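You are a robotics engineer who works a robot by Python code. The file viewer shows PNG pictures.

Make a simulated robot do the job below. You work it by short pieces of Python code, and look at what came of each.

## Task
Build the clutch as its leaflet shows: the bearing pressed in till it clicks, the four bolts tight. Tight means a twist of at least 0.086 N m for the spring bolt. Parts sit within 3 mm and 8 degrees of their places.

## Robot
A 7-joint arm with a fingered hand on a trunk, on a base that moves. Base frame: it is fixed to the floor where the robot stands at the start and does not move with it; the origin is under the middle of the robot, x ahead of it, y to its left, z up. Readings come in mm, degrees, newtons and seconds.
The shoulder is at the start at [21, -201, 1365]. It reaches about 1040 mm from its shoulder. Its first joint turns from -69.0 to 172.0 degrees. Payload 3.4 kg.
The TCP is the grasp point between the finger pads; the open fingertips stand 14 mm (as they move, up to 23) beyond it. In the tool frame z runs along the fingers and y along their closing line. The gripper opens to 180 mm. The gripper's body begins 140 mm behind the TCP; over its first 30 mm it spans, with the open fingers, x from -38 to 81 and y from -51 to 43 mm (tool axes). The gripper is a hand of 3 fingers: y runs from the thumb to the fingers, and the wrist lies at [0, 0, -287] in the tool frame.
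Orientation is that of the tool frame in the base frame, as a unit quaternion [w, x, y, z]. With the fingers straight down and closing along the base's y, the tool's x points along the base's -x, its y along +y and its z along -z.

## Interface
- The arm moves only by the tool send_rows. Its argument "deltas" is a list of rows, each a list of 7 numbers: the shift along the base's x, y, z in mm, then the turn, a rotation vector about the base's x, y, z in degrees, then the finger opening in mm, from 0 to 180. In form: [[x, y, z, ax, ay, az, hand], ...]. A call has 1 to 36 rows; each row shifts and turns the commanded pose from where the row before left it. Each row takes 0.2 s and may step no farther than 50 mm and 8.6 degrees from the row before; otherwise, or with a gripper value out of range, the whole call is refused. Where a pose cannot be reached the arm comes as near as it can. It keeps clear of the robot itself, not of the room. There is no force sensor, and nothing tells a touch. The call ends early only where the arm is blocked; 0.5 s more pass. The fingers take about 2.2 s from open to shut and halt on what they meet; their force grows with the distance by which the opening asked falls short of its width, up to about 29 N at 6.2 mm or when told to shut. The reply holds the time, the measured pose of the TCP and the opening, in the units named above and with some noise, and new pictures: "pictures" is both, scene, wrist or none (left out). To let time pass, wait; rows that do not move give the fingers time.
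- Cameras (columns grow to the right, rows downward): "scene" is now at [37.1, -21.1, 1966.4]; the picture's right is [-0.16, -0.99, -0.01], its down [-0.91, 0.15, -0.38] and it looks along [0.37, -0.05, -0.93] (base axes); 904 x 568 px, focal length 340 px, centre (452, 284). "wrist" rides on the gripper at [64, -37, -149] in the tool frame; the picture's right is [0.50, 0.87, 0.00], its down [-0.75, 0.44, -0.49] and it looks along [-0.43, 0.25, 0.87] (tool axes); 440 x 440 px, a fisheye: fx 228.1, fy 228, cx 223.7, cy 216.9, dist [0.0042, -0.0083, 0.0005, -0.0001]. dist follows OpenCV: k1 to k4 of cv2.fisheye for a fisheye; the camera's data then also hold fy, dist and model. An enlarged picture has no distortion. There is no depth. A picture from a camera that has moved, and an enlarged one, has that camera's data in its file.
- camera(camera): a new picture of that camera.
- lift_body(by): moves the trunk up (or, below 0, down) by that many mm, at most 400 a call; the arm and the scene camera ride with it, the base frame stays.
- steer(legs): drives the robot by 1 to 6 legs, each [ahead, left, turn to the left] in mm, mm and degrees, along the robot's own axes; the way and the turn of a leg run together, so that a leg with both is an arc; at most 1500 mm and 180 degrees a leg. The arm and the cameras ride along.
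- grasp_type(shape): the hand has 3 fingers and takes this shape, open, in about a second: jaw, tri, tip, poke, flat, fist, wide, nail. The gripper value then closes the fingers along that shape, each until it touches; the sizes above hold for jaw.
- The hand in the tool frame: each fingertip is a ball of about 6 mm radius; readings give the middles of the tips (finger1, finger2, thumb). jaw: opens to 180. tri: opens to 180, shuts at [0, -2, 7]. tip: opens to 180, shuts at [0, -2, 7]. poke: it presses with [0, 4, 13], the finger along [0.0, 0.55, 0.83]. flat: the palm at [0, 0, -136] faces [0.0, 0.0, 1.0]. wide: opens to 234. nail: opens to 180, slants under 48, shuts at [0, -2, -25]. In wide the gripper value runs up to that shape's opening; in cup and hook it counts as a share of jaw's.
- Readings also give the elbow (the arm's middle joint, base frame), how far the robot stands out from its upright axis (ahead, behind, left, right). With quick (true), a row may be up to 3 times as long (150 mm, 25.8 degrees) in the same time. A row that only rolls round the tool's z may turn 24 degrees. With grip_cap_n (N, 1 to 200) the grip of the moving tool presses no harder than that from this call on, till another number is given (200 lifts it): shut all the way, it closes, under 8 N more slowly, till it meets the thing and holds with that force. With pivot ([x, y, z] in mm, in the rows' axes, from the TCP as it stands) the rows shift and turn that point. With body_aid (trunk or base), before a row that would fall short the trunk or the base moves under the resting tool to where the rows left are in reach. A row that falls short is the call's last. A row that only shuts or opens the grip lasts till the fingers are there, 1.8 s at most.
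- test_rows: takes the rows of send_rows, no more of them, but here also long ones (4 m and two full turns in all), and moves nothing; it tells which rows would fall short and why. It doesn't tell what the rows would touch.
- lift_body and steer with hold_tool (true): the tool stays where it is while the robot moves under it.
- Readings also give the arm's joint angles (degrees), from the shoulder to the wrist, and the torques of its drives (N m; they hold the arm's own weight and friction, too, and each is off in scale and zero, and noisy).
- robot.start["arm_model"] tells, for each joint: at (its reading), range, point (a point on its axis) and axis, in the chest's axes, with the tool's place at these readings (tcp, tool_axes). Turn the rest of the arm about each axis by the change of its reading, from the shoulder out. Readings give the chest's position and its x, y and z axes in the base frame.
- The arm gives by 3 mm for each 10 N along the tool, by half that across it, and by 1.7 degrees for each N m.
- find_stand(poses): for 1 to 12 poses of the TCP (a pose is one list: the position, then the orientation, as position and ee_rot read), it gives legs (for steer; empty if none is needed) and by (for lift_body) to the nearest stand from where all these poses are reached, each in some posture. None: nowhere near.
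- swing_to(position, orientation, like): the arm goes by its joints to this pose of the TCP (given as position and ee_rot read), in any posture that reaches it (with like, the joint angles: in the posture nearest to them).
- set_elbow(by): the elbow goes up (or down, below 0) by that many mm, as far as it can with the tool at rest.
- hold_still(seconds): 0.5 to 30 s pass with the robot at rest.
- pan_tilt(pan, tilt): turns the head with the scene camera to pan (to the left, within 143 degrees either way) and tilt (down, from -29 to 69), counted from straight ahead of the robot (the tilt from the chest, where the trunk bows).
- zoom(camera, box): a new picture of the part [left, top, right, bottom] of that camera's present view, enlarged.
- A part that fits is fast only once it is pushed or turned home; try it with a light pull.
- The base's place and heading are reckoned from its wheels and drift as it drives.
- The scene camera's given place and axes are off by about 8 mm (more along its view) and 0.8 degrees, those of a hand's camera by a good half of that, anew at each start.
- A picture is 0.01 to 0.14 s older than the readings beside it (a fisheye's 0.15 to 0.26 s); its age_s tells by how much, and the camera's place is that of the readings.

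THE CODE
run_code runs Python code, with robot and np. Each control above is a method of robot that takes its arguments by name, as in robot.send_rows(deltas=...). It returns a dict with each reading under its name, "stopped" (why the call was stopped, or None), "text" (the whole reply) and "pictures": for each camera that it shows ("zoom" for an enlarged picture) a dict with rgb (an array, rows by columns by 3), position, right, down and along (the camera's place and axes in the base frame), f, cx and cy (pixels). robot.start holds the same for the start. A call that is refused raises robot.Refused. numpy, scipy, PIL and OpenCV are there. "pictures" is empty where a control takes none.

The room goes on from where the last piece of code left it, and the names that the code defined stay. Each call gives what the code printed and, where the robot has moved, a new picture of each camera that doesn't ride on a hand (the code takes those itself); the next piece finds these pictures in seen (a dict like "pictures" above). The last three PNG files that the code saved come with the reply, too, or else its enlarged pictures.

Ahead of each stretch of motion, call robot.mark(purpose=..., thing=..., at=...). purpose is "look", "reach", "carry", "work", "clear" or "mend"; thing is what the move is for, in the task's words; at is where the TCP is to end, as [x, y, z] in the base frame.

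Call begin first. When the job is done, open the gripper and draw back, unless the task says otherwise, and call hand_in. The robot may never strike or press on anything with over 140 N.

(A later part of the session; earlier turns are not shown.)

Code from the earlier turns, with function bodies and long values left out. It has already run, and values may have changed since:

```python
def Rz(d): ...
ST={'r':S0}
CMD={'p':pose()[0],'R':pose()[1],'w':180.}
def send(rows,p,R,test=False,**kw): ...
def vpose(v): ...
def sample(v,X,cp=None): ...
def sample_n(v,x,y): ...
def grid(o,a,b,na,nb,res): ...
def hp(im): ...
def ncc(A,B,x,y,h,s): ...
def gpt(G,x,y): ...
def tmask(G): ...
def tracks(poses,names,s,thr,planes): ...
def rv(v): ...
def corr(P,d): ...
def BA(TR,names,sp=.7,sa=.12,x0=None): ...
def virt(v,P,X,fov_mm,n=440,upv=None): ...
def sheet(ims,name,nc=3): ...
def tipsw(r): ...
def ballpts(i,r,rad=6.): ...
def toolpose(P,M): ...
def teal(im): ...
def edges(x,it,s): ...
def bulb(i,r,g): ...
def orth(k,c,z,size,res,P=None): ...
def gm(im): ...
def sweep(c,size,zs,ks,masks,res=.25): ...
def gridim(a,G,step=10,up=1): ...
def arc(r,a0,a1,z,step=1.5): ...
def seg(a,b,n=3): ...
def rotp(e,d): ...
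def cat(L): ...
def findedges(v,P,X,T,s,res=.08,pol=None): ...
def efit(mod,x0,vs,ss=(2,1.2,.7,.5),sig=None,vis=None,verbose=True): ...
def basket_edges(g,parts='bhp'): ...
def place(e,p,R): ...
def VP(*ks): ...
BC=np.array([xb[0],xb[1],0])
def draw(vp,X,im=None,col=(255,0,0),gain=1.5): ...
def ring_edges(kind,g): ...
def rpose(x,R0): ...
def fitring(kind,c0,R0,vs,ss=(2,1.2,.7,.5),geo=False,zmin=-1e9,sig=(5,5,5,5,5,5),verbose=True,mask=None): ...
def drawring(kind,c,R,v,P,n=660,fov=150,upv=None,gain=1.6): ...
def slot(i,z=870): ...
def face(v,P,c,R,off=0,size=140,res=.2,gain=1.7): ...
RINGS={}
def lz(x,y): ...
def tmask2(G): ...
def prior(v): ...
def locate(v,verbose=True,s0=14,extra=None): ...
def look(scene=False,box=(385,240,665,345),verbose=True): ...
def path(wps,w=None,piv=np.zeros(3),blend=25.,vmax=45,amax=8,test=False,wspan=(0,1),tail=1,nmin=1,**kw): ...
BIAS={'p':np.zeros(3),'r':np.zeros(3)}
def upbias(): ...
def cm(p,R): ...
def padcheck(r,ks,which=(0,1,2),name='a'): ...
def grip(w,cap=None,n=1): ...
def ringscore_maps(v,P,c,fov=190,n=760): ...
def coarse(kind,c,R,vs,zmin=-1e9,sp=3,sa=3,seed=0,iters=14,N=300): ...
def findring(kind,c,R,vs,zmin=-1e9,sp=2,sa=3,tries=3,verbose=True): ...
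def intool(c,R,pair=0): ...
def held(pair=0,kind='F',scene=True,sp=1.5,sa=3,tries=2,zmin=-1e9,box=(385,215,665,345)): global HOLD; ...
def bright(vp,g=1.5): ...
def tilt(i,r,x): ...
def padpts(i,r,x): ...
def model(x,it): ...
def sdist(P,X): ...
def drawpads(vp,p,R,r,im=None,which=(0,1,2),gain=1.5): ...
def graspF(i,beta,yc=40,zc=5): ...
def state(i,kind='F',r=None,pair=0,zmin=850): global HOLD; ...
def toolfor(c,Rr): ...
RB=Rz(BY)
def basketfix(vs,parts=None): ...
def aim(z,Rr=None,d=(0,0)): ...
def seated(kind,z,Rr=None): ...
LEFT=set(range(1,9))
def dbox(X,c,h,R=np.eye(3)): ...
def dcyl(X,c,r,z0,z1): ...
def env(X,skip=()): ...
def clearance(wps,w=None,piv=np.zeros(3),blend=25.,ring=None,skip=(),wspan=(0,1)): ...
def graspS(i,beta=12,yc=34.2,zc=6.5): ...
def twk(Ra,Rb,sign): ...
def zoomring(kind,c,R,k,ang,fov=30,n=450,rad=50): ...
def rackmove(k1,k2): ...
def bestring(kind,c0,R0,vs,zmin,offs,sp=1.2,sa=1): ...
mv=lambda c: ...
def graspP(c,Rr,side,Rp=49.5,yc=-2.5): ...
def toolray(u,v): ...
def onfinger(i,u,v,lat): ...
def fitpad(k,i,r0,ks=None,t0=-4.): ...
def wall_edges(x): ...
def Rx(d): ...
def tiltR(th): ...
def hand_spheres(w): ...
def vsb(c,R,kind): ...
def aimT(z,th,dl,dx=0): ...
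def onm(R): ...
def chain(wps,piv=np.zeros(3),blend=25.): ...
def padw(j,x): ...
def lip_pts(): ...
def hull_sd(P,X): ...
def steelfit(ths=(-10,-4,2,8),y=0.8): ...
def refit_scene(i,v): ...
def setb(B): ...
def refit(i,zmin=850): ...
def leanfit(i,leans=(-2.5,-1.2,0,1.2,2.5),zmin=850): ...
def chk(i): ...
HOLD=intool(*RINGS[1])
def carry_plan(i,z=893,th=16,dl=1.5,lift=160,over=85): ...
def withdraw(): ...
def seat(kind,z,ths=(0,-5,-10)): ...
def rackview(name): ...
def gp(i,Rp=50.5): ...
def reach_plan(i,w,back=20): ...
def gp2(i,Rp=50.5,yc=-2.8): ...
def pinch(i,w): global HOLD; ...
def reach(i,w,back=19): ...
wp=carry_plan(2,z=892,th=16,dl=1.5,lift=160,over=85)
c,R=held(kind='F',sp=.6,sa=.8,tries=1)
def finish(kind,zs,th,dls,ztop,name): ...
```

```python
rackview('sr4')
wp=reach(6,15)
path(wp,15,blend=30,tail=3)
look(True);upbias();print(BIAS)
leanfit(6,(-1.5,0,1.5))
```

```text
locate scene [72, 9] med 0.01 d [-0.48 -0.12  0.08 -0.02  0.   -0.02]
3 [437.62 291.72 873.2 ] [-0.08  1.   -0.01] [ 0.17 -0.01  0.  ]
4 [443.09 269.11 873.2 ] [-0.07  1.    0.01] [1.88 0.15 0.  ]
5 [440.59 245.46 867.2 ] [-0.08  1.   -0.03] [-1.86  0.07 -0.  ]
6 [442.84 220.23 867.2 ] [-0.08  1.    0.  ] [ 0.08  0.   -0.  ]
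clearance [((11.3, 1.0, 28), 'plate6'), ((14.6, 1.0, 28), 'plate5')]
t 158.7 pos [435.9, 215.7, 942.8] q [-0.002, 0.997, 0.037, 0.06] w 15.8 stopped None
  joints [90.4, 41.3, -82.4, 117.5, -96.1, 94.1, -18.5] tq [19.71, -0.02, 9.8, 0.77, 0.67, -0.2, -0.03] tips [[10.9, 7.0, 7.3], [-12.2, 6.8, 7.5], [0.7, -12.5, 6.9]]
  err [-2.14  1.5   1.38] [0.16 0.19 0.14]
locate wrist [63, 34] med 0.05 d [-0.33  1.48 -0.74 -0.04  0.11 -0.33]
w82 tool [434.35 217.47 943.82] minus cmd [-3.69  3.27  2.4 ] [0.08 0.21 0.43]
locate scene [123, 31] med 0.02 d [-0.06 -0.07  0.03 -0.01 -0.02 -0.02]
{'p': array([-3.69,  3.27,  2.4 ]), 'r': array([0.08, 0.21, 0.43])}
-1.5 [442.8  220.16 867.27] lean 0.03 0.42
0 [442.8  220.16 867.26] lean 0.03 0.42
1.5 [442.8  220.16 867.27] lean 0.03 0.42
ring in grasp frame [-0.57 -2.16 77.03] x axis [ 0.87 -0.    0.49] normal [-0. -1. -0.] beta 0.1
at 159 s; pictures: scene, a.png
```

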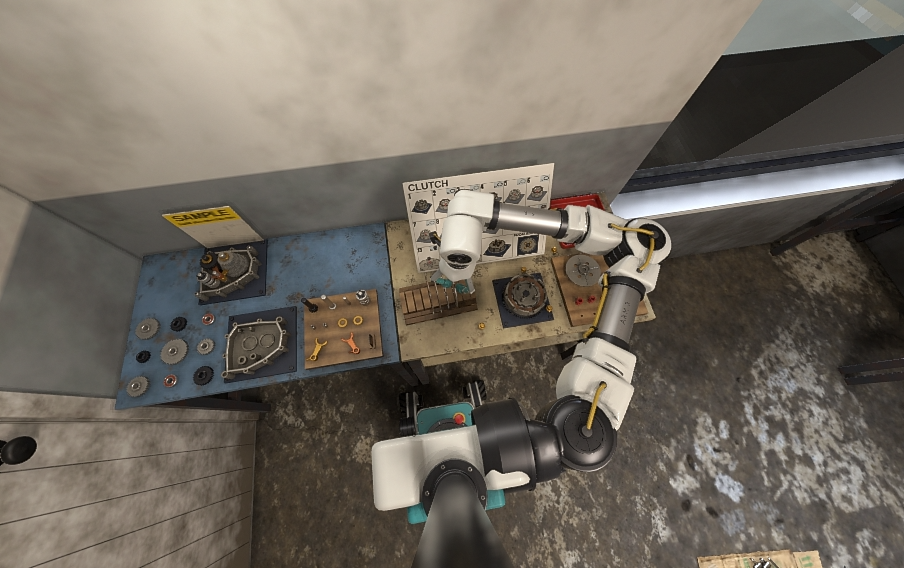

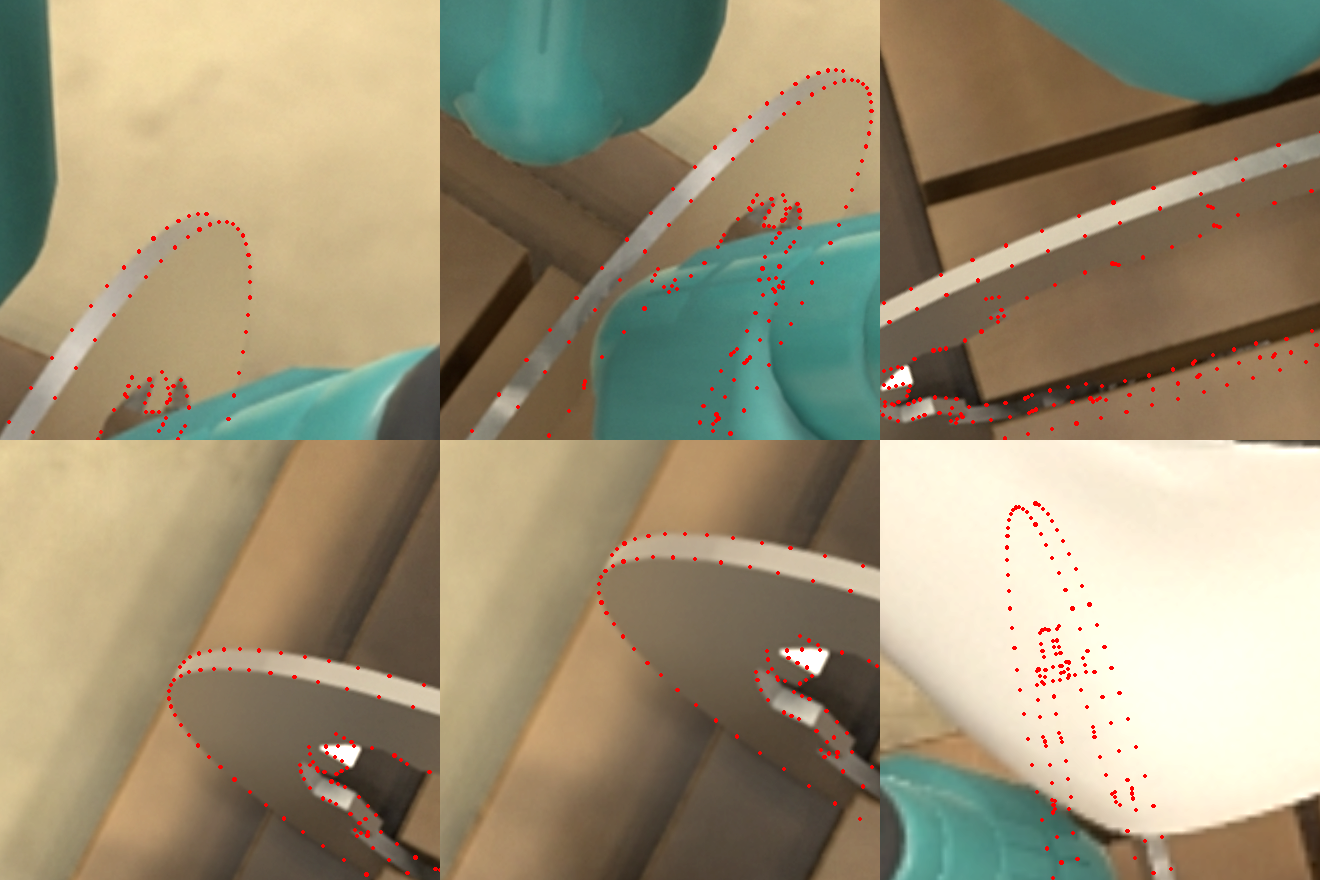

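```python
BB=dict(p=np.array([-2.5,1.2,1.5]),r=np.array([.3,-.1,.45]))
pinch(6,15)
assert abs(HOLD[0][1]+2)<2.5 and abs(HOLD[0][2]-57)<2.5 and ST['r']['width']<5
wp=carry_plan(6,z=890,th=15,dl=2,lift=115,over=70)
clearance(wp,0,piv=HOLD[0],blend=35,ring=(*HOLD,54),skip=('rack','rackbase'))
robot.mark(purpose='carry',thing='steel plate',at=[float(x) for x in aimT(869.8,15,1.3)[0]])
path(wp,0,piv=HOLD[0],blend=35,tail=3)
c,R=held(kind='S',sp=1.2,sa=2);upbias();vsb(c,R,'S');print(BIAS)
```

```text
t 159.8 pos [437.1, 215.6, 924.4] q [-0.006, 0.997, 0.036, 0.066] w 15.8 stopped None
  joints [88.7, 41.9, -83.2, 118.0, -98.6, 92.3, -18.6] tq [19.6, 1.07, 9.41, 0.67, 0.66, -0.25, -0.07] tips [[10.9, 7.0, 7.3], [-12.2, 6.8, 7.5], [0.7, -12.5, 6.9]]
  err [-2.13  2.1   2.52] [ 0.5   0.15 -0.01]
t 161.1 pos [437.1, 215.4, 924.1] q [-0.006, 0.997, 0.036, 0.066] w 1.9 stopped None
  joints [88.6, 41.9, -83.2, 118.0, -98.6, 92.3, -18.6] tq [19.7, 1.03, 9.72, 0.91, 0.71, -0.19, -0.06] tips [[2.3, 3.1, 6.6], [-3.1, 2.5, 5.7], [0.1, -5.5, 6.1]]
  err [-2.13  1.9   2.22] [ 0.5   0.15 -0.01]
locate wrist [64, 27] med 0.04 d [-2.4  -0.17  0.63  0.08  0.11 -0.47]
w83 tool [435.99 217.98 924.37] minus cmd [-3.24  4.48  2.49] [0.54 0.19 0.44]
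ring in grasp frame [-0.61 -1.16 57.53] x axis [ 1. -0.  0.] normal [-0.   -1.    0.01] beta 0.4
locate wrist [64, 27] med 0.04 d [-2.4  -0.17  0.63  0.08  0.11 -0.47]
w84 tool [435.99 217.98 924.38] minus cmd [-3.23  4.48  2.5 ] [0.54 0.19 0.44]
scores [0.5, 0.5, 0.5]
fit [442.63 221.11 867.2   -0.09  -0.06  -1.14] [(173, 0.04)] of 528
ring in grasp frame [-0.71 -2.12 57.6 ] x axis [ 1.   -0.    0.01] normal [-0.   -1.    0.02] beta 1.3
moved [-0.17  0.95 -0.07]
clearance [((6.7, 1.0, 56), 'basket'), ((10.9, 0.0, 56), 'table'), ((11.1, 0.0, 30), 'plate5'), ((12.8, 1.0, 14), 'posts'), ((19.1, 0.0, 34), 'plate4')]
t 164.6 pos [401.6, -46.6, 902.7] q [-0.617, 0.787, 0.003, -0.003] w 2.5 stopped None
  joints [48.3, 83.1, -86.3, 80.3, -11.3, 83.8, -131.0] tq [10.12, 15.35, 8.63, 0.83, 0.79, 0.43, -0.01] tips [[2.3, 3.1, 6.6], [-1.6, 3.2, 5.8], [0.2, -5.0, 5.4]]
  err [-2.88  2.37  2.62] [ 0.2  -0.13 -0.05]
locate wrist [45, 19] med 0.05 d [-0.09 -1.22 -1.12 -0.21 -0.26 -0.23]
w85 tool [401.37 -45.83 903.52] minus cmd [-3.11  3.14  3.44] [ 0.35 -0.11  0.33]
locate scene [108, 129] med 0.03 d [-0.06 -0.    0.1  -0.01 -0.02 -0.02]
scores [0.64, 0.64]
fit [398.36   9.53 891.15   0.06   0.03   0.11] [(240, 0.06), (357, 0.17)] of 528
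ring in grasp frame [-2.15 -1.05 56.76] x axis [1.   0.03 0.02] normal [ 0.03 -1.    0.  ] beta 0.2
vs basket [ -1.9    2.9  891.15] yaw 0.74 tilt x,y [-13.83   1.81]
{'p': array([-3.11,  3.14,  3.44]), 'r': array([ 0.35, -0.11,  0.33])}
at 165 s; pictures: scene, a.png
```

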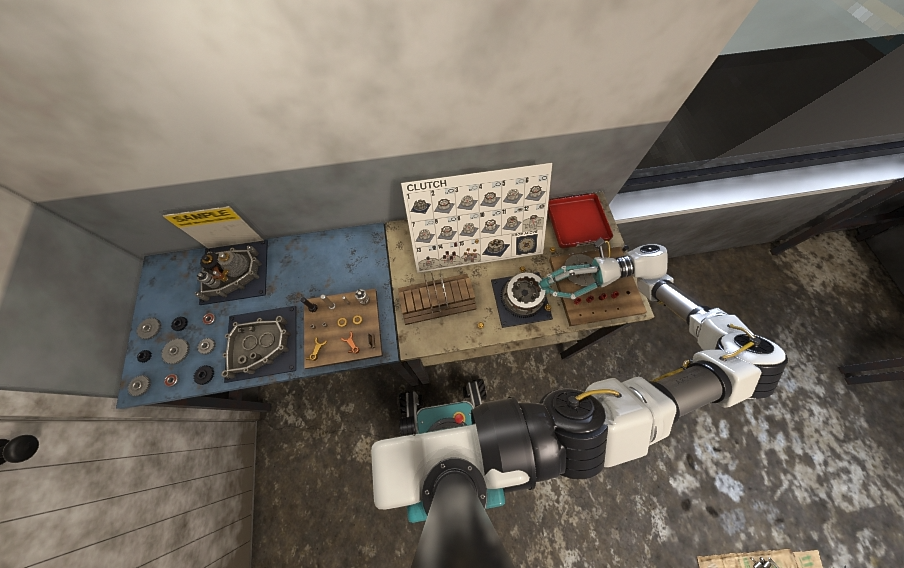

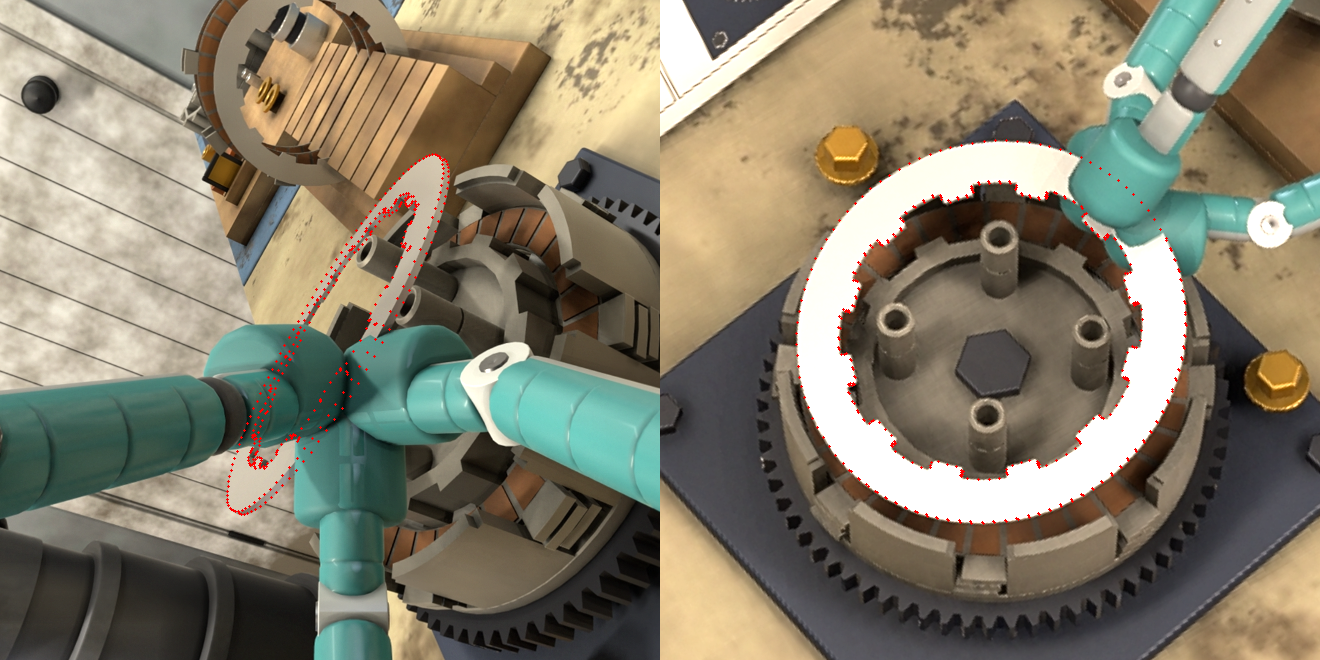

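```python
path([aimT(884,15,2.2),aimT(875.5,15,2.2)],0,piv=HOLD[0],blend=3,vmax=6,tail=3)
c,R=held(kind='S',sp=.6,sa=.8,tries=1);upbias();vsb(c,R,'S');print(BIAS,ST['r']['elbow'])
```

```text
t 166.1 pos [401.6, -48.3, 887.3] q [-0.609, 0.793, 0.01, 0.011] w 2.5 stopped None
  joints [47.2, 82.8, -86.5, 79.7, -11.4, 82.3, -134.0] tq [9.76, 15.49, 8.57, 0.74, 0.87, 0.54, -0.05] tips [[2.3, 3.1, 6.6], [-1.6, 3.2, 5.8], [0.2, -5.0, 5.4]]
  err [-3.87  1.09  1.68] [0.2  0.12 0.06]
locate wrist [40, 19] med 0.06 d [ 0.11 -1.72  0.42 -0.28 -0.07 -0.26]
w86 tool [402.26 -47.63 887.71] minus cmd [-3.21  1.77  2.09] [ 0.22 -0.05  0.4 ]
locate scene [108, 129] med 0.03 d [-0.1  -0.08  0.05 -0.01 -0.02 -0.02]
scores [0.62]
fit [400.06   7.33 874.11   0.07  -0.02  -0.04] [(236, 0.07), (356, 0.18)] of 528
ring in grasp frame [-2.19 -1.09 56.6 ] x axis [1.   0.03 0.03] normal [ 0.03 -1.    0.  ] beta 0.2
vs basket [ -0.25   0.65 874.11] yaw 0.17 tilt x,y [-15.13   0.03]
{'p': array([-3.21,  1.77,  2.09]), 'r': array([ 0.22, -0.05,  0.4 ])} [91.9, -281.5, 1156.5]
at 166 s; pictures: scene, a.png
```

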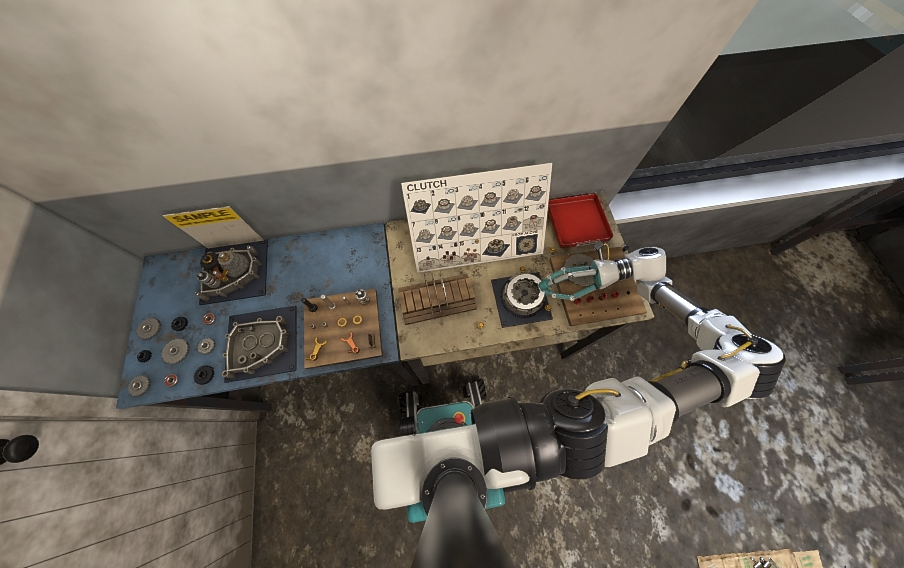

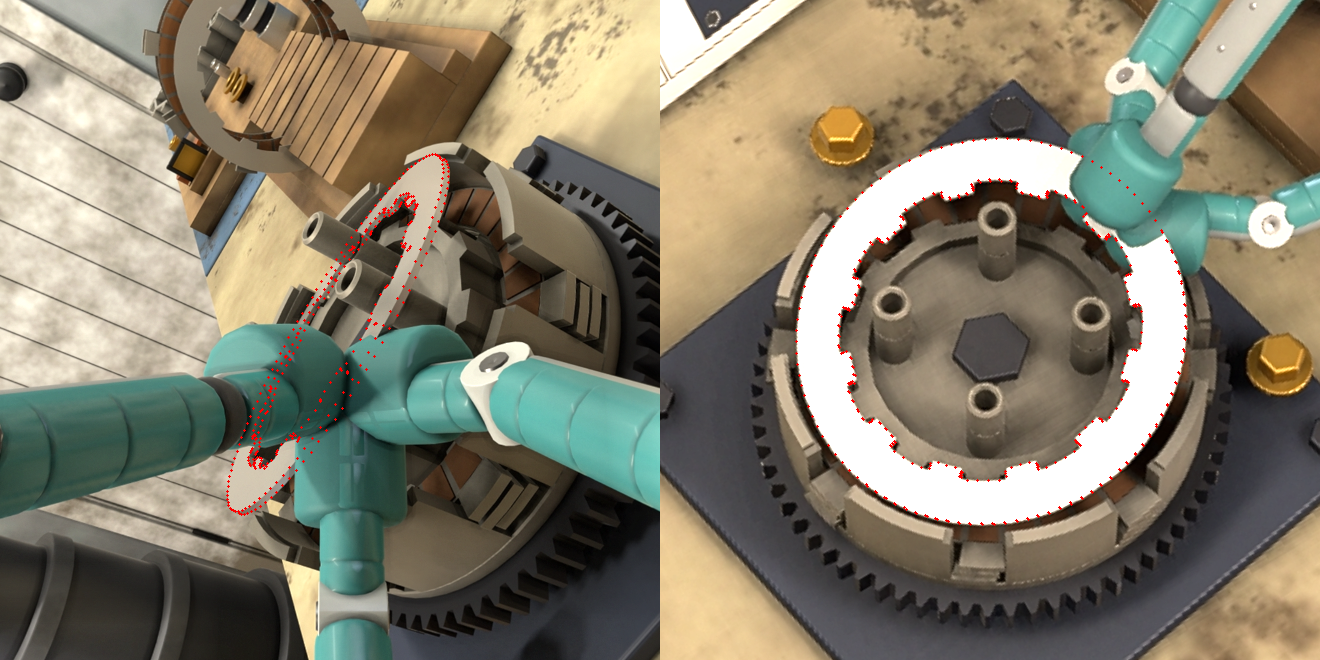

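```python
finish('S',(874.3,872,869.5),15,(2.1,2.1,1.5),855.3,'steel plate')
```

```text
t 167.4 pos [402.8, -45.8, 883.4] q [-0.609, 0.793, 0.011, 0.011] w 2.5 stopped None
  joints [46.8, 82.2, -86.5, 79.4, -11.3, 82.1, -134.3] tq [10.14, 16.12, 8.49, 0.75, 0.86, 0.46, -0.06] tips [[2.3, 3.1, 6.6], [-1.6, 3.2, 5.8], [0.2, -5.0, 5.4]]
  err [-2.73  2.78  2.52] [0.06 0.12 0.31]
locate wrist [38, 16] med 0.06 d [ 1.33 -1.45  1.05 -0.27 -0.1  -0.18]
w87 tool [402.74 -45.41 882.7 ] minus cmd [-2.79  3.16  1.81] [0.14 0.06 0.57]
locate scene [108, 129] med 0.02 d [-0.11 -0.11  0.05 -0.01 -0.02 -0.02]
scores [0.59]
fit [400.61   9.33 869.27   0.23   0.11  -0.1 ] [(223, 0.06), (336, 0.2)] of 528
ring in grasp frame [-2.09 -1.14 56.35] x axis [1.   0.03 0.02] normal [ 0.03 -1.    0.  ] beta 0.2
vs basket [  0.35   2.64 869.27] yaw 0.14 tilt x,y [-15.09   0.07]
not letting go [ 0.35  1.14 -0.23] 15.089774575605944
at 167 s; pictures: scene, a.png
```

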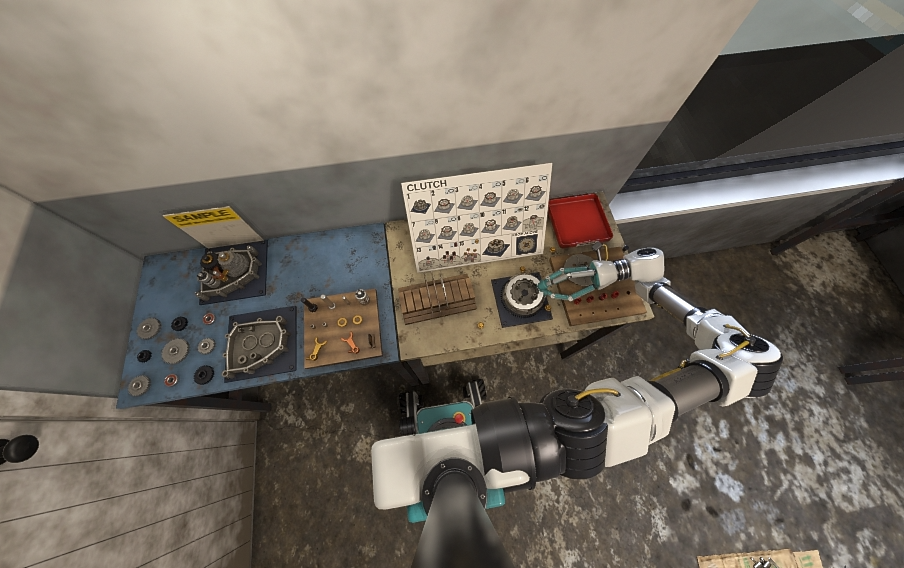

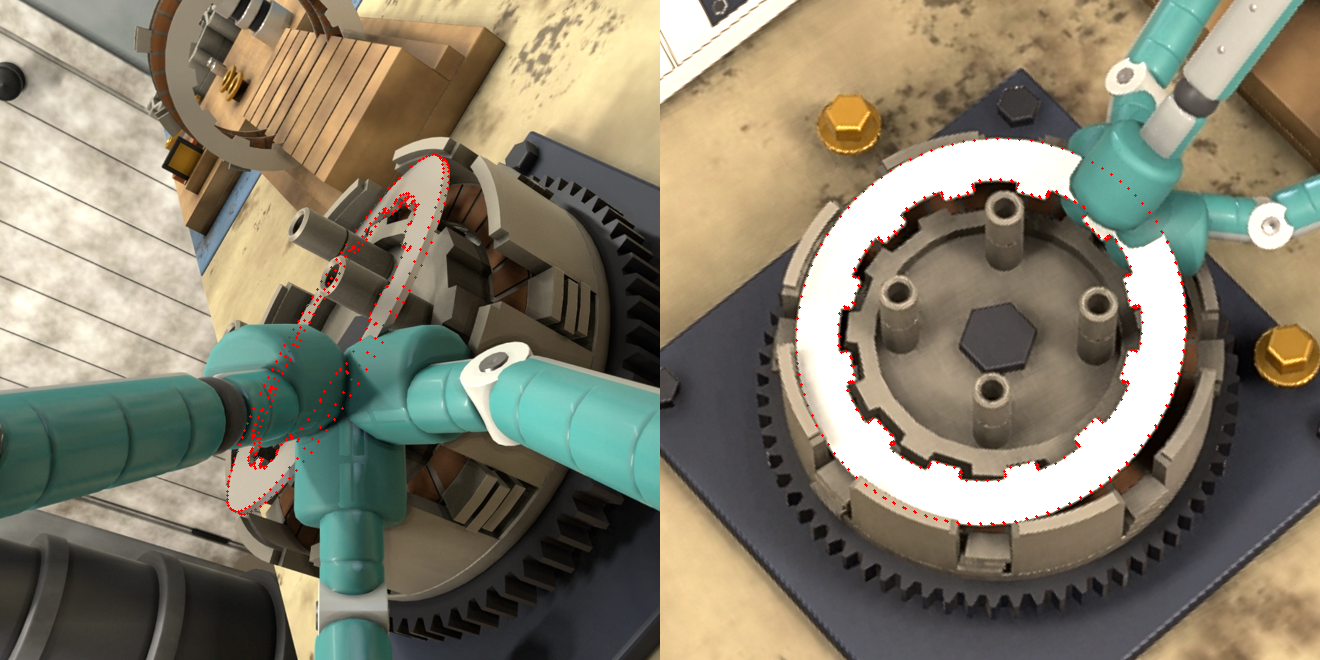

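```python
path([aimT(869.4,15,1.3)],0,piv=HOLD[0],tail=2)
c,R=held(kind='S',sp=.6,sa=.8,tries=1);upbias();vsb(c,R,'S')
assert (RB.T@(c-BC))[1]<2.1
robot.mark(purpose='clear',thing='steel plate',at=[float(x) for x in ST['p']+[0,-46,26]])
send([[0,0,0,0,0,0,11]],CMD['p'],CMD['R'])
withdraw();c,R=seat('S',854.5,(0,-3,-6))
```

```text
t 168.2 pos [401.5, -47.9, 881.6] q [-0.609, 0.793, 0.011, 0.011] w 2.5 stopped None
  joints [46.7, 82.3, -86.5, 79.2, -11.3, 82.3, -134.5] tq [10.47, 16.49, 8.68, 0.4, 0.8, 0.59, -0.02] tips [[2.3, 3.1, 6.6], [-1.6, 3.2, 5.8], [0.2, -5.0, 5.4]]
  err [-3.57  2.05  0.67] [-0.03  0.23  0.43]
locate wrist [38, 11] med 0.05 d [ 1.02 -1.81  1.15 -0.17 -0.13 -0.18]
w88 tool [401.83 -47.08 882.13] minus cmd [-3.23  2.88  1.21] [0.03 0.17 0.68]
locate scene [109, 129] med 0.03 d [-0.01 -0.02  0.03 -0.01 -0.02 -0.02]
scores [0.6]
fit [399.73   7.58 868.76  -0.1    0.02  -0.02] [(217, 0.06), (351, 0.2)] of 528
ring in grasp frame [-2.07 -1.19 56.25] x axis [1.   0.03 0.03] normal [ 0.03 -1.    0.  ] beta 0.2
vs basket [ -0.57   0.91 868.76] yaw 0.16 tilt x,y [-15.07   0.08]
t 169.5 pos [403.1, -47.3, 882.4] q [-0.609, 0.793, 0.011, 0.011] w 10.5 stopped None
  joints [46.7, 82.3, -86.5, 79.2, -11.3, 82.3, -134.4] tq [10.11, 15.62, 8.33, 0.53, 0.73, 0.48, -0.06] tips [[4.2, 4.1, 6.4], [-5.1, 4.8, 6.0], [0.4, -8.0, 5.5]]
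  err [-1.97  2.65  1.47] [-0.03  0.23  0.43]
t 170.7 pos [403.0, -94.6, 909.0] q [-0.609, 0.793, 0.011, 0.011] w 19.3 stopped None
  joints [51.5, 83.3, -89.2, 72.6, -11.3, 90.1, -133.8] tq [10.47, 15.97, 8.58, -0.32, 0.81, 0.51, 0.0] tips [[13.9, 8.1, 7.1], [-13.8, 8.5, 7.8], [-0.8, -15.8, 7.0]]
  err [-2.07  1.35  2.07] [-0.03  0.23  0.43]
fit [399.62   7.04 856.65  -0.2   -0.47  -0.11] [(255, 0.12)] of 528
vs basket [ -0.69   0.37 856.65] yaw 1.29 tilt x,y [0.5  0.58]
at 171 s; pictures: scene, a.png
```

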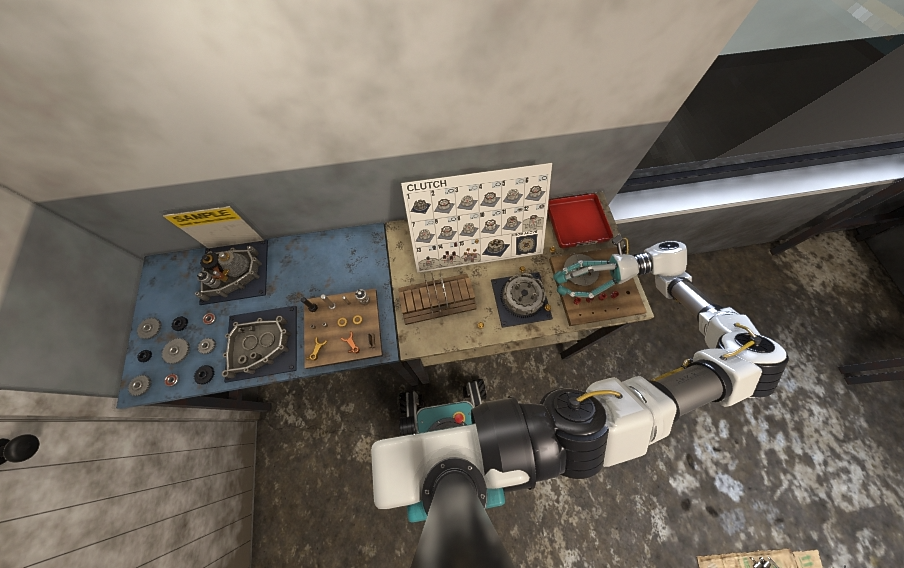

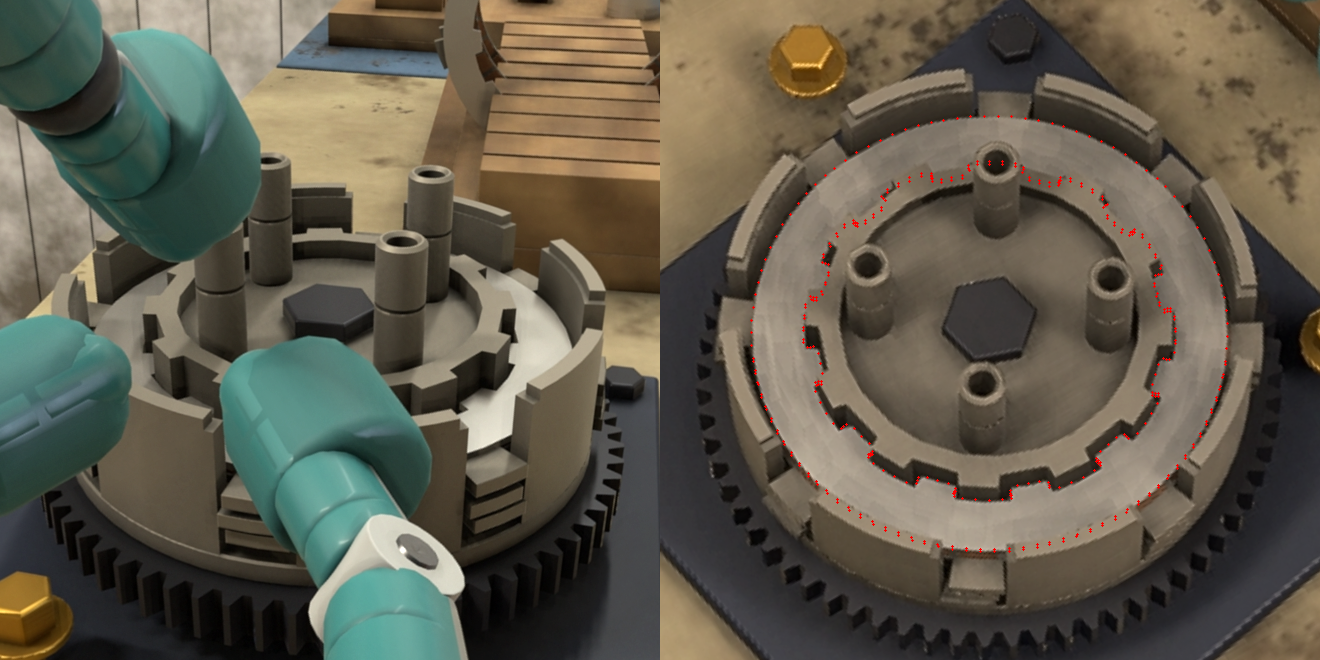

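```python
c3,R3=RINGS[3];RINGS[4]=(c3-R3[:,2]*[23.3,23.3,0],R3.copy())
LEFT.remove(4);rackview('sr5');LEFT.append(4)
wp=reach(3,20)
path(wp,20,blend=30,tail=3)
look(True);upbias();print(BIAS,ST['r']['elbow'])
leanfit(3,(-1.5,0,1.5))
```

```text
locate scene [73, 9] med 0.01 d [-0.32 -0.08  0.02 -0.01 -0.   -0.02]
3 [437.88 291.7  873.2 ] [-0.08  1.   -0.01] [ 0.26 -0.02  0.  ]
5 [440.43 245.47 867.2 ] [-0.08  1.   -0.03] [-0.16  0.01 -0.  ]
Traceback (most recent call last):
  File "code133", line 2, in <module>
    LEFT.remove(4);rackview('sr5');LEFT.append(4)
                                   ^^^^^^^^^^^
AttributeError: 'set' object has no attribute 'append'
at 171 s; pictures: a.png
```

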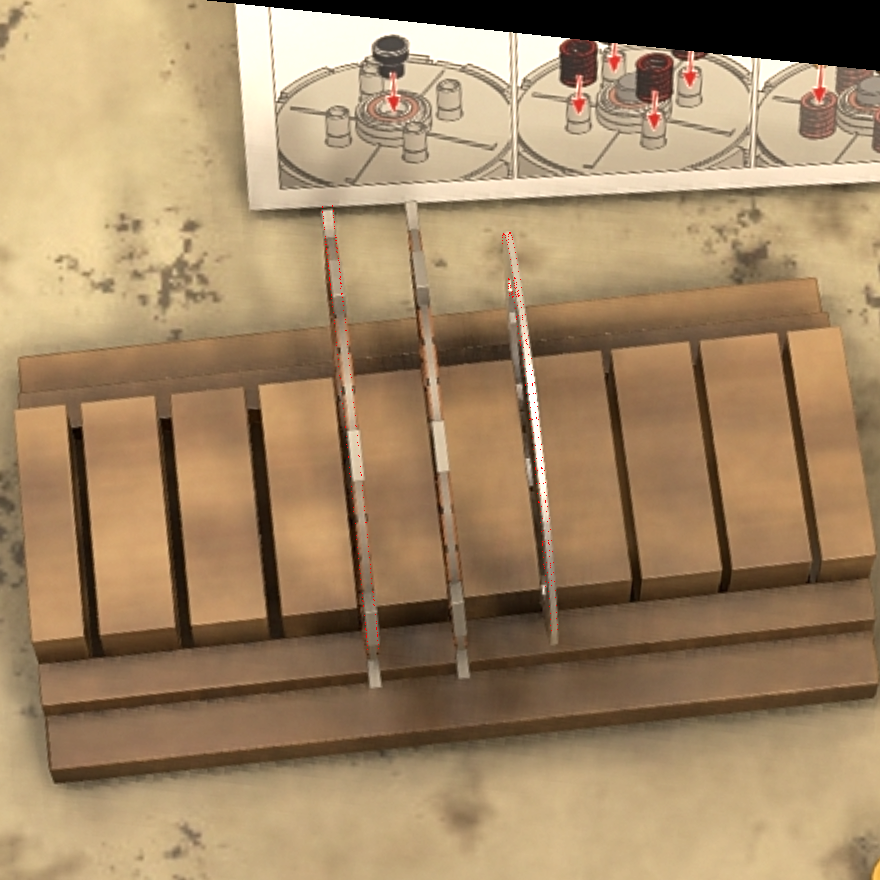

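```python
LEFT.add(4)
wp=reach(3,20)
path(wp,20,blend=30,tail=3)
look(True);upbias();print(BIAS,ST['r']['elbow'])
leanfit(3,(-1.5,0,1.5))
```

```text
clearance [((6.6, 1.0, 28), 'plate3'), ((6.8, 1.0, 0), 'plate4')]
t 173.9 pos [409.7, 285.5, 946.0] q [-0.008, 0.98, 0.035, 0.195] w 19.6 stopped None
  joints [87.0, 29.3, -79.7, 129.2, -112.4, 100.6, 1.7] tq [18.94, -0.28, 8.64, 0.64, 0.45, -0.12, -0.08] tips [[13.9, 8.1, 7.1], [-13.8, 8.5, 7.8], [-0.8, -15.8, 7.0]]
  err [-3.63  1.47  3.78] [ 0.32 -0.04  0.21]
locate wrist [64, 44] med 0.05 d [-1.92  0.79 -1.01  0.28 -0.01 -0.43]
w90 tool [407.48 286.8  947.56] minus cmd [-5.85  2.77  5.34] [0.35 0.01 0.6 ]
locate scene [133, 0] med 0.02 d [ 0.15  0.01 -0.01 -0.01 -0.03 -0.01]
{'p': array([-5.85,  2.77,  5.34]), 'r': array([0.35, 0.01, 0.6 ])} [386.2, -61.9, 1181.8]
-1.5 [437.07 292.1  873.5 ] lean -0.04 0.25
0 [437.07 292.1  873.5 ] lean -0.04 0.25
1.5 [437.07 292.11 873.54] lean -0.04 0.25
ring in grasp frame [-0.66 -2.77 79.87] x axis [ 1.   -0.01 -0.  ] normal [-0.01 -1.    0.  ] beta 0.1
at 174 s; pictures: scene, a.png
```

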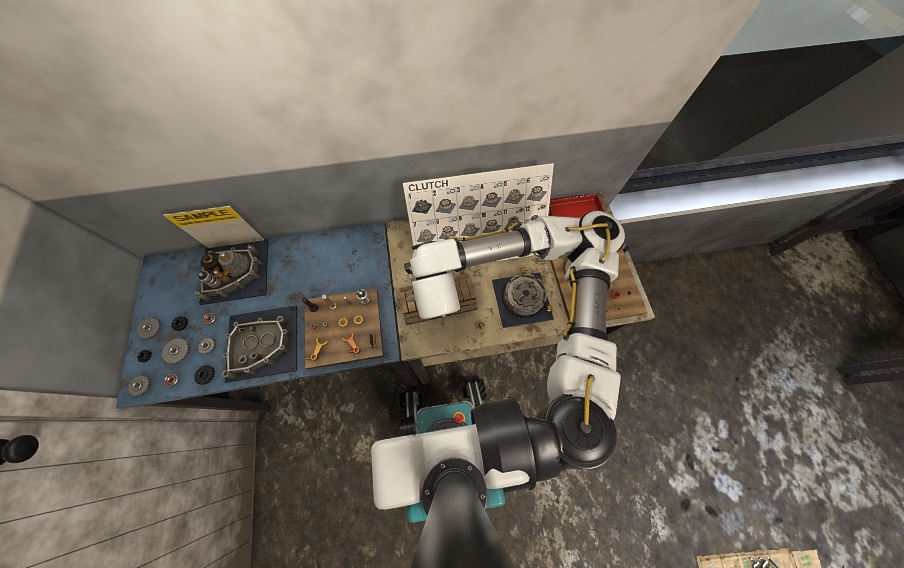

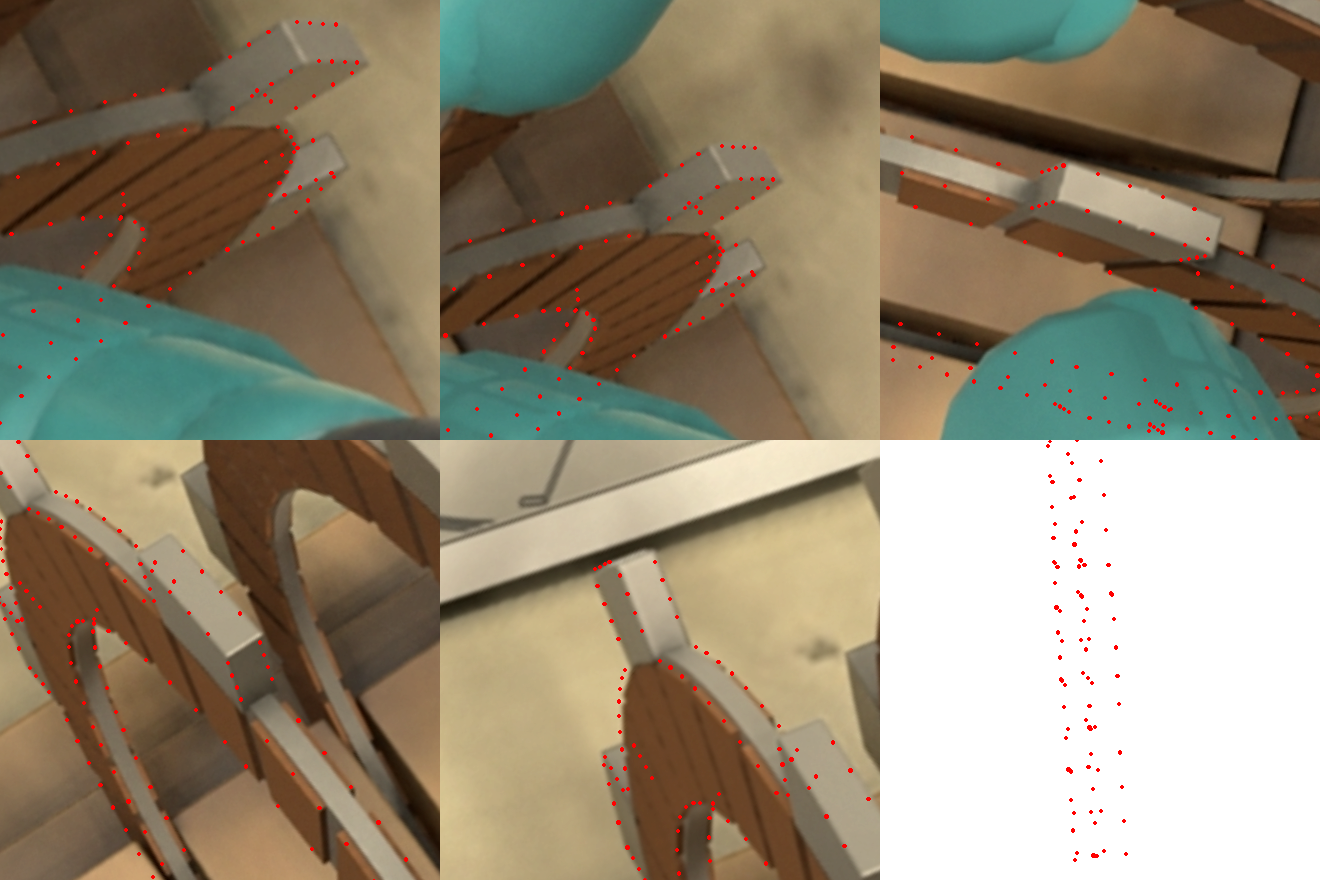

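```python
BIAS['p']=np.array([-5.2,2.8,3.2])
pinch(3,20)
assert abs(HOLD[0][1]+2)<2.5 and abs(HOLD[0][2]-57)<3 and ST['r']['width']<5
BB=dict(p=np.array([-2.8,2,2]),r=np.array([.3,-.1,.45]))
wp=carry_plan(3,z=891,th=14.4,dl=1.5,lift=155,over=80)
clearance(wp,0,piv=HOLD[0],blend=35,ring=(*HOLD,61.9),skip=('rack','rackbase'))
robot.mark(purpose='carry',thing='friction plate',at=[float(x) for x in aimT(871.2,14.4,1.2)[0]])
path(wp,0,piv=HOLD[0],blend=35,tail=3)
c,R=held(kind='F',sp=1.2,sa=2);upbias();vsb(c,R,'F');print(BIAS)
```

```text
t 175.0 pos [417.7, 287.3, 926.7] q [-0.008, 0.98, 0.035, 0.194] w 19.6 stopped None
  joints [85.4, 29.6, -81.3, 128.1, -115.1, 99.0, 0.6] tq [18.95, -0.07, 8.84, 0.8, 0.38, -0.19, -0.08] tips [[13.9, 8.1, 7.1], [-13.8, 8.5, 7.8], [-0.8, -15.8, 7.0]]
  err [-2.7   2.62  3.34] [0.45 0.29 0.01]
t 176.3 pos [417.5, 287.3, 926.4] q [-0.008, 0.98, 0.035, 0.194] w 1.8 stopped None
  joints [85.3, 29.6, -81.4, 128.2, -115.1, 98.9, 0.6] tq [19.07, 0.67, 9.16, 1.23, 0.45, -0.11, -0.04] tips [[4.1, 4.1, 6.2], [-4.5, 4.3, 6.9], [-0.5, -7.0, 7.5]]
  err [-2.9   2.62  3.04] [0.45 0.29 0.01]
locate wrist [64, 35] med 0.05 d [-1.23  1.58 -0.44  0.03 -0.   -0.45]
w91 tool [414.74 288.44 927.18] minus cmd [-5.66  3.76  3.82] [0.46 0.37 0.38]
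ring in grasp frame [ 0.47 -1.78 58.22] x axis [ 1.   -0.01 -0.01] normal [-0.01 -1.    0.  ] beta 0.1
locate wrist [64, 35] med 0.06 d [-1.22  1.58 -0.44  0.03 -0.   -0.45]
w92 tool [414.74 288.44 927.18] minus cmd [-5.66  3.75  3.82] [0.46 0.37 0.38]
scores [0.6, 0.6, 0.6]
fit [437.23 292.56 873.45  -0.16   0.04   0.05] [(200, 0.14)] of 464
ring in grasp frame [ 0.63 -2.22 58.35] x axis [ 1.  0. -0.] normal [ 0.   -1.    0.01] beta 0.7
moved [ 0.16  0.46 -0.06]
clearance [((2.9, 0.0, 2), 'plate4'), ((6.2, 1.0, 56), 'basket'), ((8.4, 0.0, 58), 'table'), ((14.5, 1.0, 0), 'posts')]
t 180.2 pos [399.0, -49.7, 902.0] q [-0.617, 0.787, 0.009, -0.003] w 2.4 stopped None
  joints [51.2, 83.3, -89.7, 80.0, -11.2, 84.3, -131.9] tq [10.07, 15.03, 8.64, 0.67, 0.73, 0.39, -0.02] tips [[2.4, 4.1, 6.1], [-3.1, 4.4, 6.8], [0.1, -5.0, 6.1]]
  err [-4.87  1.34  1.38] [ 0.16 -0.33  0.03]
locate wrist [43, 17] med 0.06 d [ 0.49 -1.34 -0.22 -0.19 -0.12 -0.24]
w93 tool [398.98 -48.61 901.89] minus cmd [-4.88  2.43  1.27] [ 0.23 -0.24  0.35]
locate scene [109, 129] med 0.03 d [-0.   -0.06  0.05 -0.01 -0.02 -0.02]
scores [0.64, 0.64]
fit [396.4    7.54 889.7    0.08   0.07  -0.01] [(241, 0.1), (308, 0.17)] of 464
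ring in grasp frame [-1.33 -1.51 57.48] x axis [1.   0.   0.03] normal [ 0.   -1.   -0.01] beta 0.6
vs basket [ -3.9    0.95 889.7 ] yaw 1.46 tilt x,y [-13.14  -0.17]
{'p': array([-4.88,  2.43,  1.27]), 'r': array([ 0.23, -0.24,  0.35])}
at 180 s; pictures: scene, a.png
```

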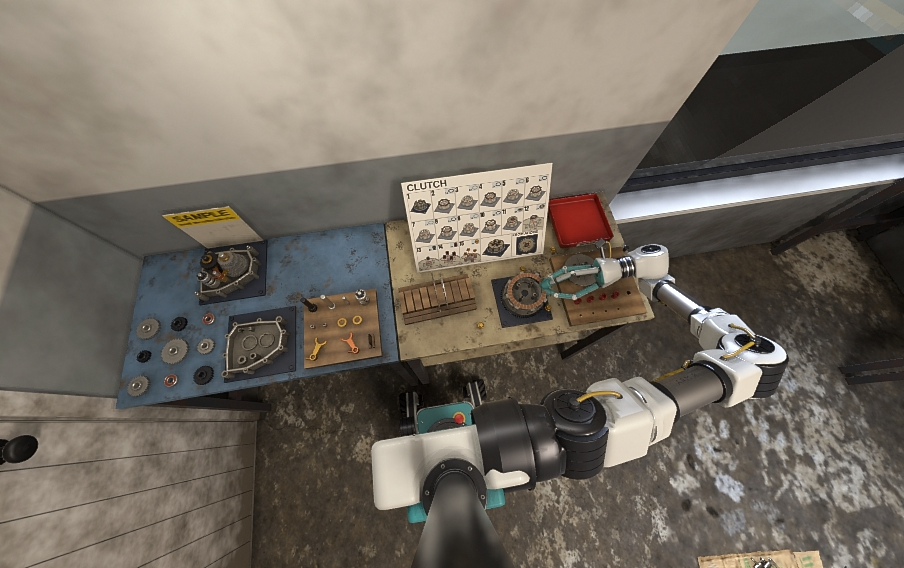

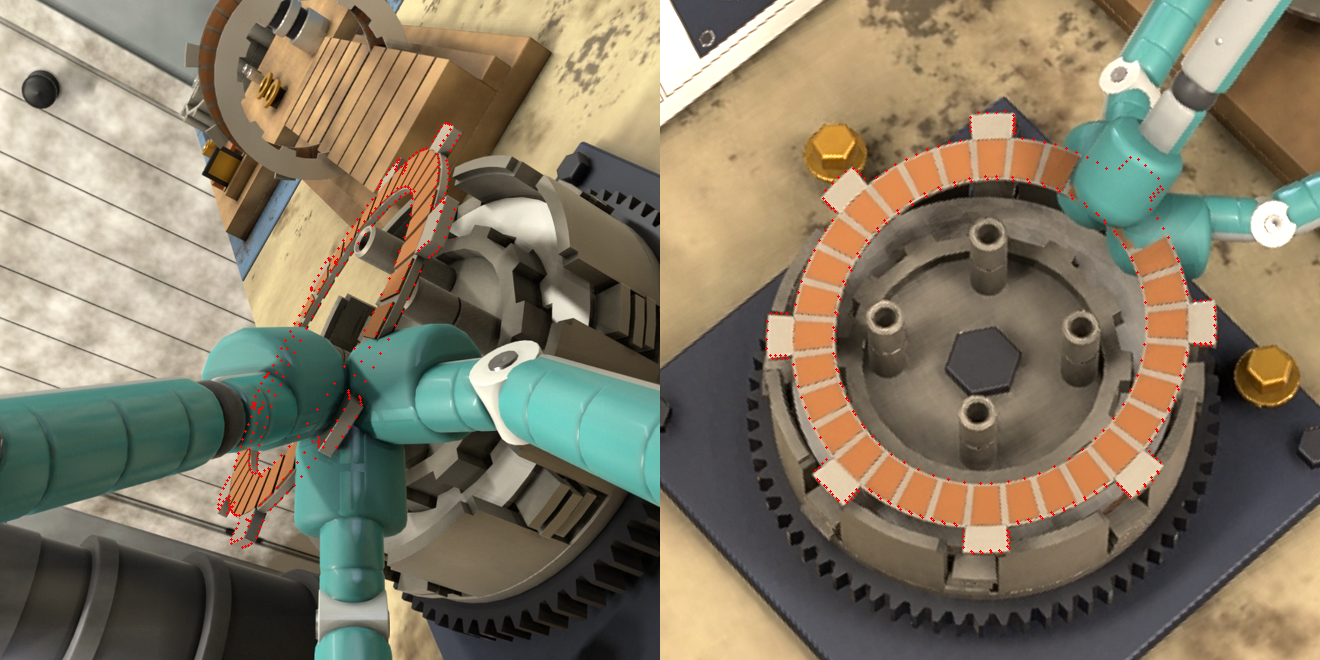

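```python
BIAS['p']=np.array([-4.2,2.3,1.6])
path([aimT(885.5,14.2,1.3)],0,piv=HOLD[0],vmax=4,tail=3)
c,R=held(kind='F',sp=.6,sa=.8,tries=1);upbias();vsb(c,R,'F');print(BIAS)
```

```text
t 181.1 pos [401.6, -48.7, 898.9] q [-0.61, 0.793, -0.003, 0.002] w 2.4 stopped None
  joints [51.0, 84.1, -89.7, 81.3, -11.0, 82.1, -131.4] tq [9.39, 14.71, 8.54, 0.37, 0.83, 0.46, -0.1] tips [[2.4, 4.1, 6.1], [-3.1, 4.4, 6.8], [0.1, -5.0, 6.1]]
  err [-4.02  1.58  1.78] [0.16 0.26 0.03]
locate wrist [45, 20] med 0.05 d [-0.1  -2.51  0.24 -0.27 -0.15 -0.23]
w94 tool [400.83 -47.63 898.44] minus cmd [-4.79  2.66  1.32] [0.17 0.18 0.34]
locate scene [108, 129] med 0.03 d [ 0.01 -0.14  0.15 -0.01 -0.02 -0.02]
scores [0.62]
fit [399.87   7.83 885.45   0.01   0.03  -0.  ] [(241, 0.11), (306, 0.16)] of 464
ring in grasp frame [-1.07 -1.66 56.94] x axis [1.   0.   0.02] normal [ 0.   -1.   -0.01] beta 0.6
vs basket [ -0.42   1.17 885.45] yaw -0.01 tilt x,y [-14.28   0.41]
{'p': array([-4.79,  2.66,  1.32]), 'r': array([0.17, 0.18, 0.34])}
at 181 s; pictures: scene, a.png
```

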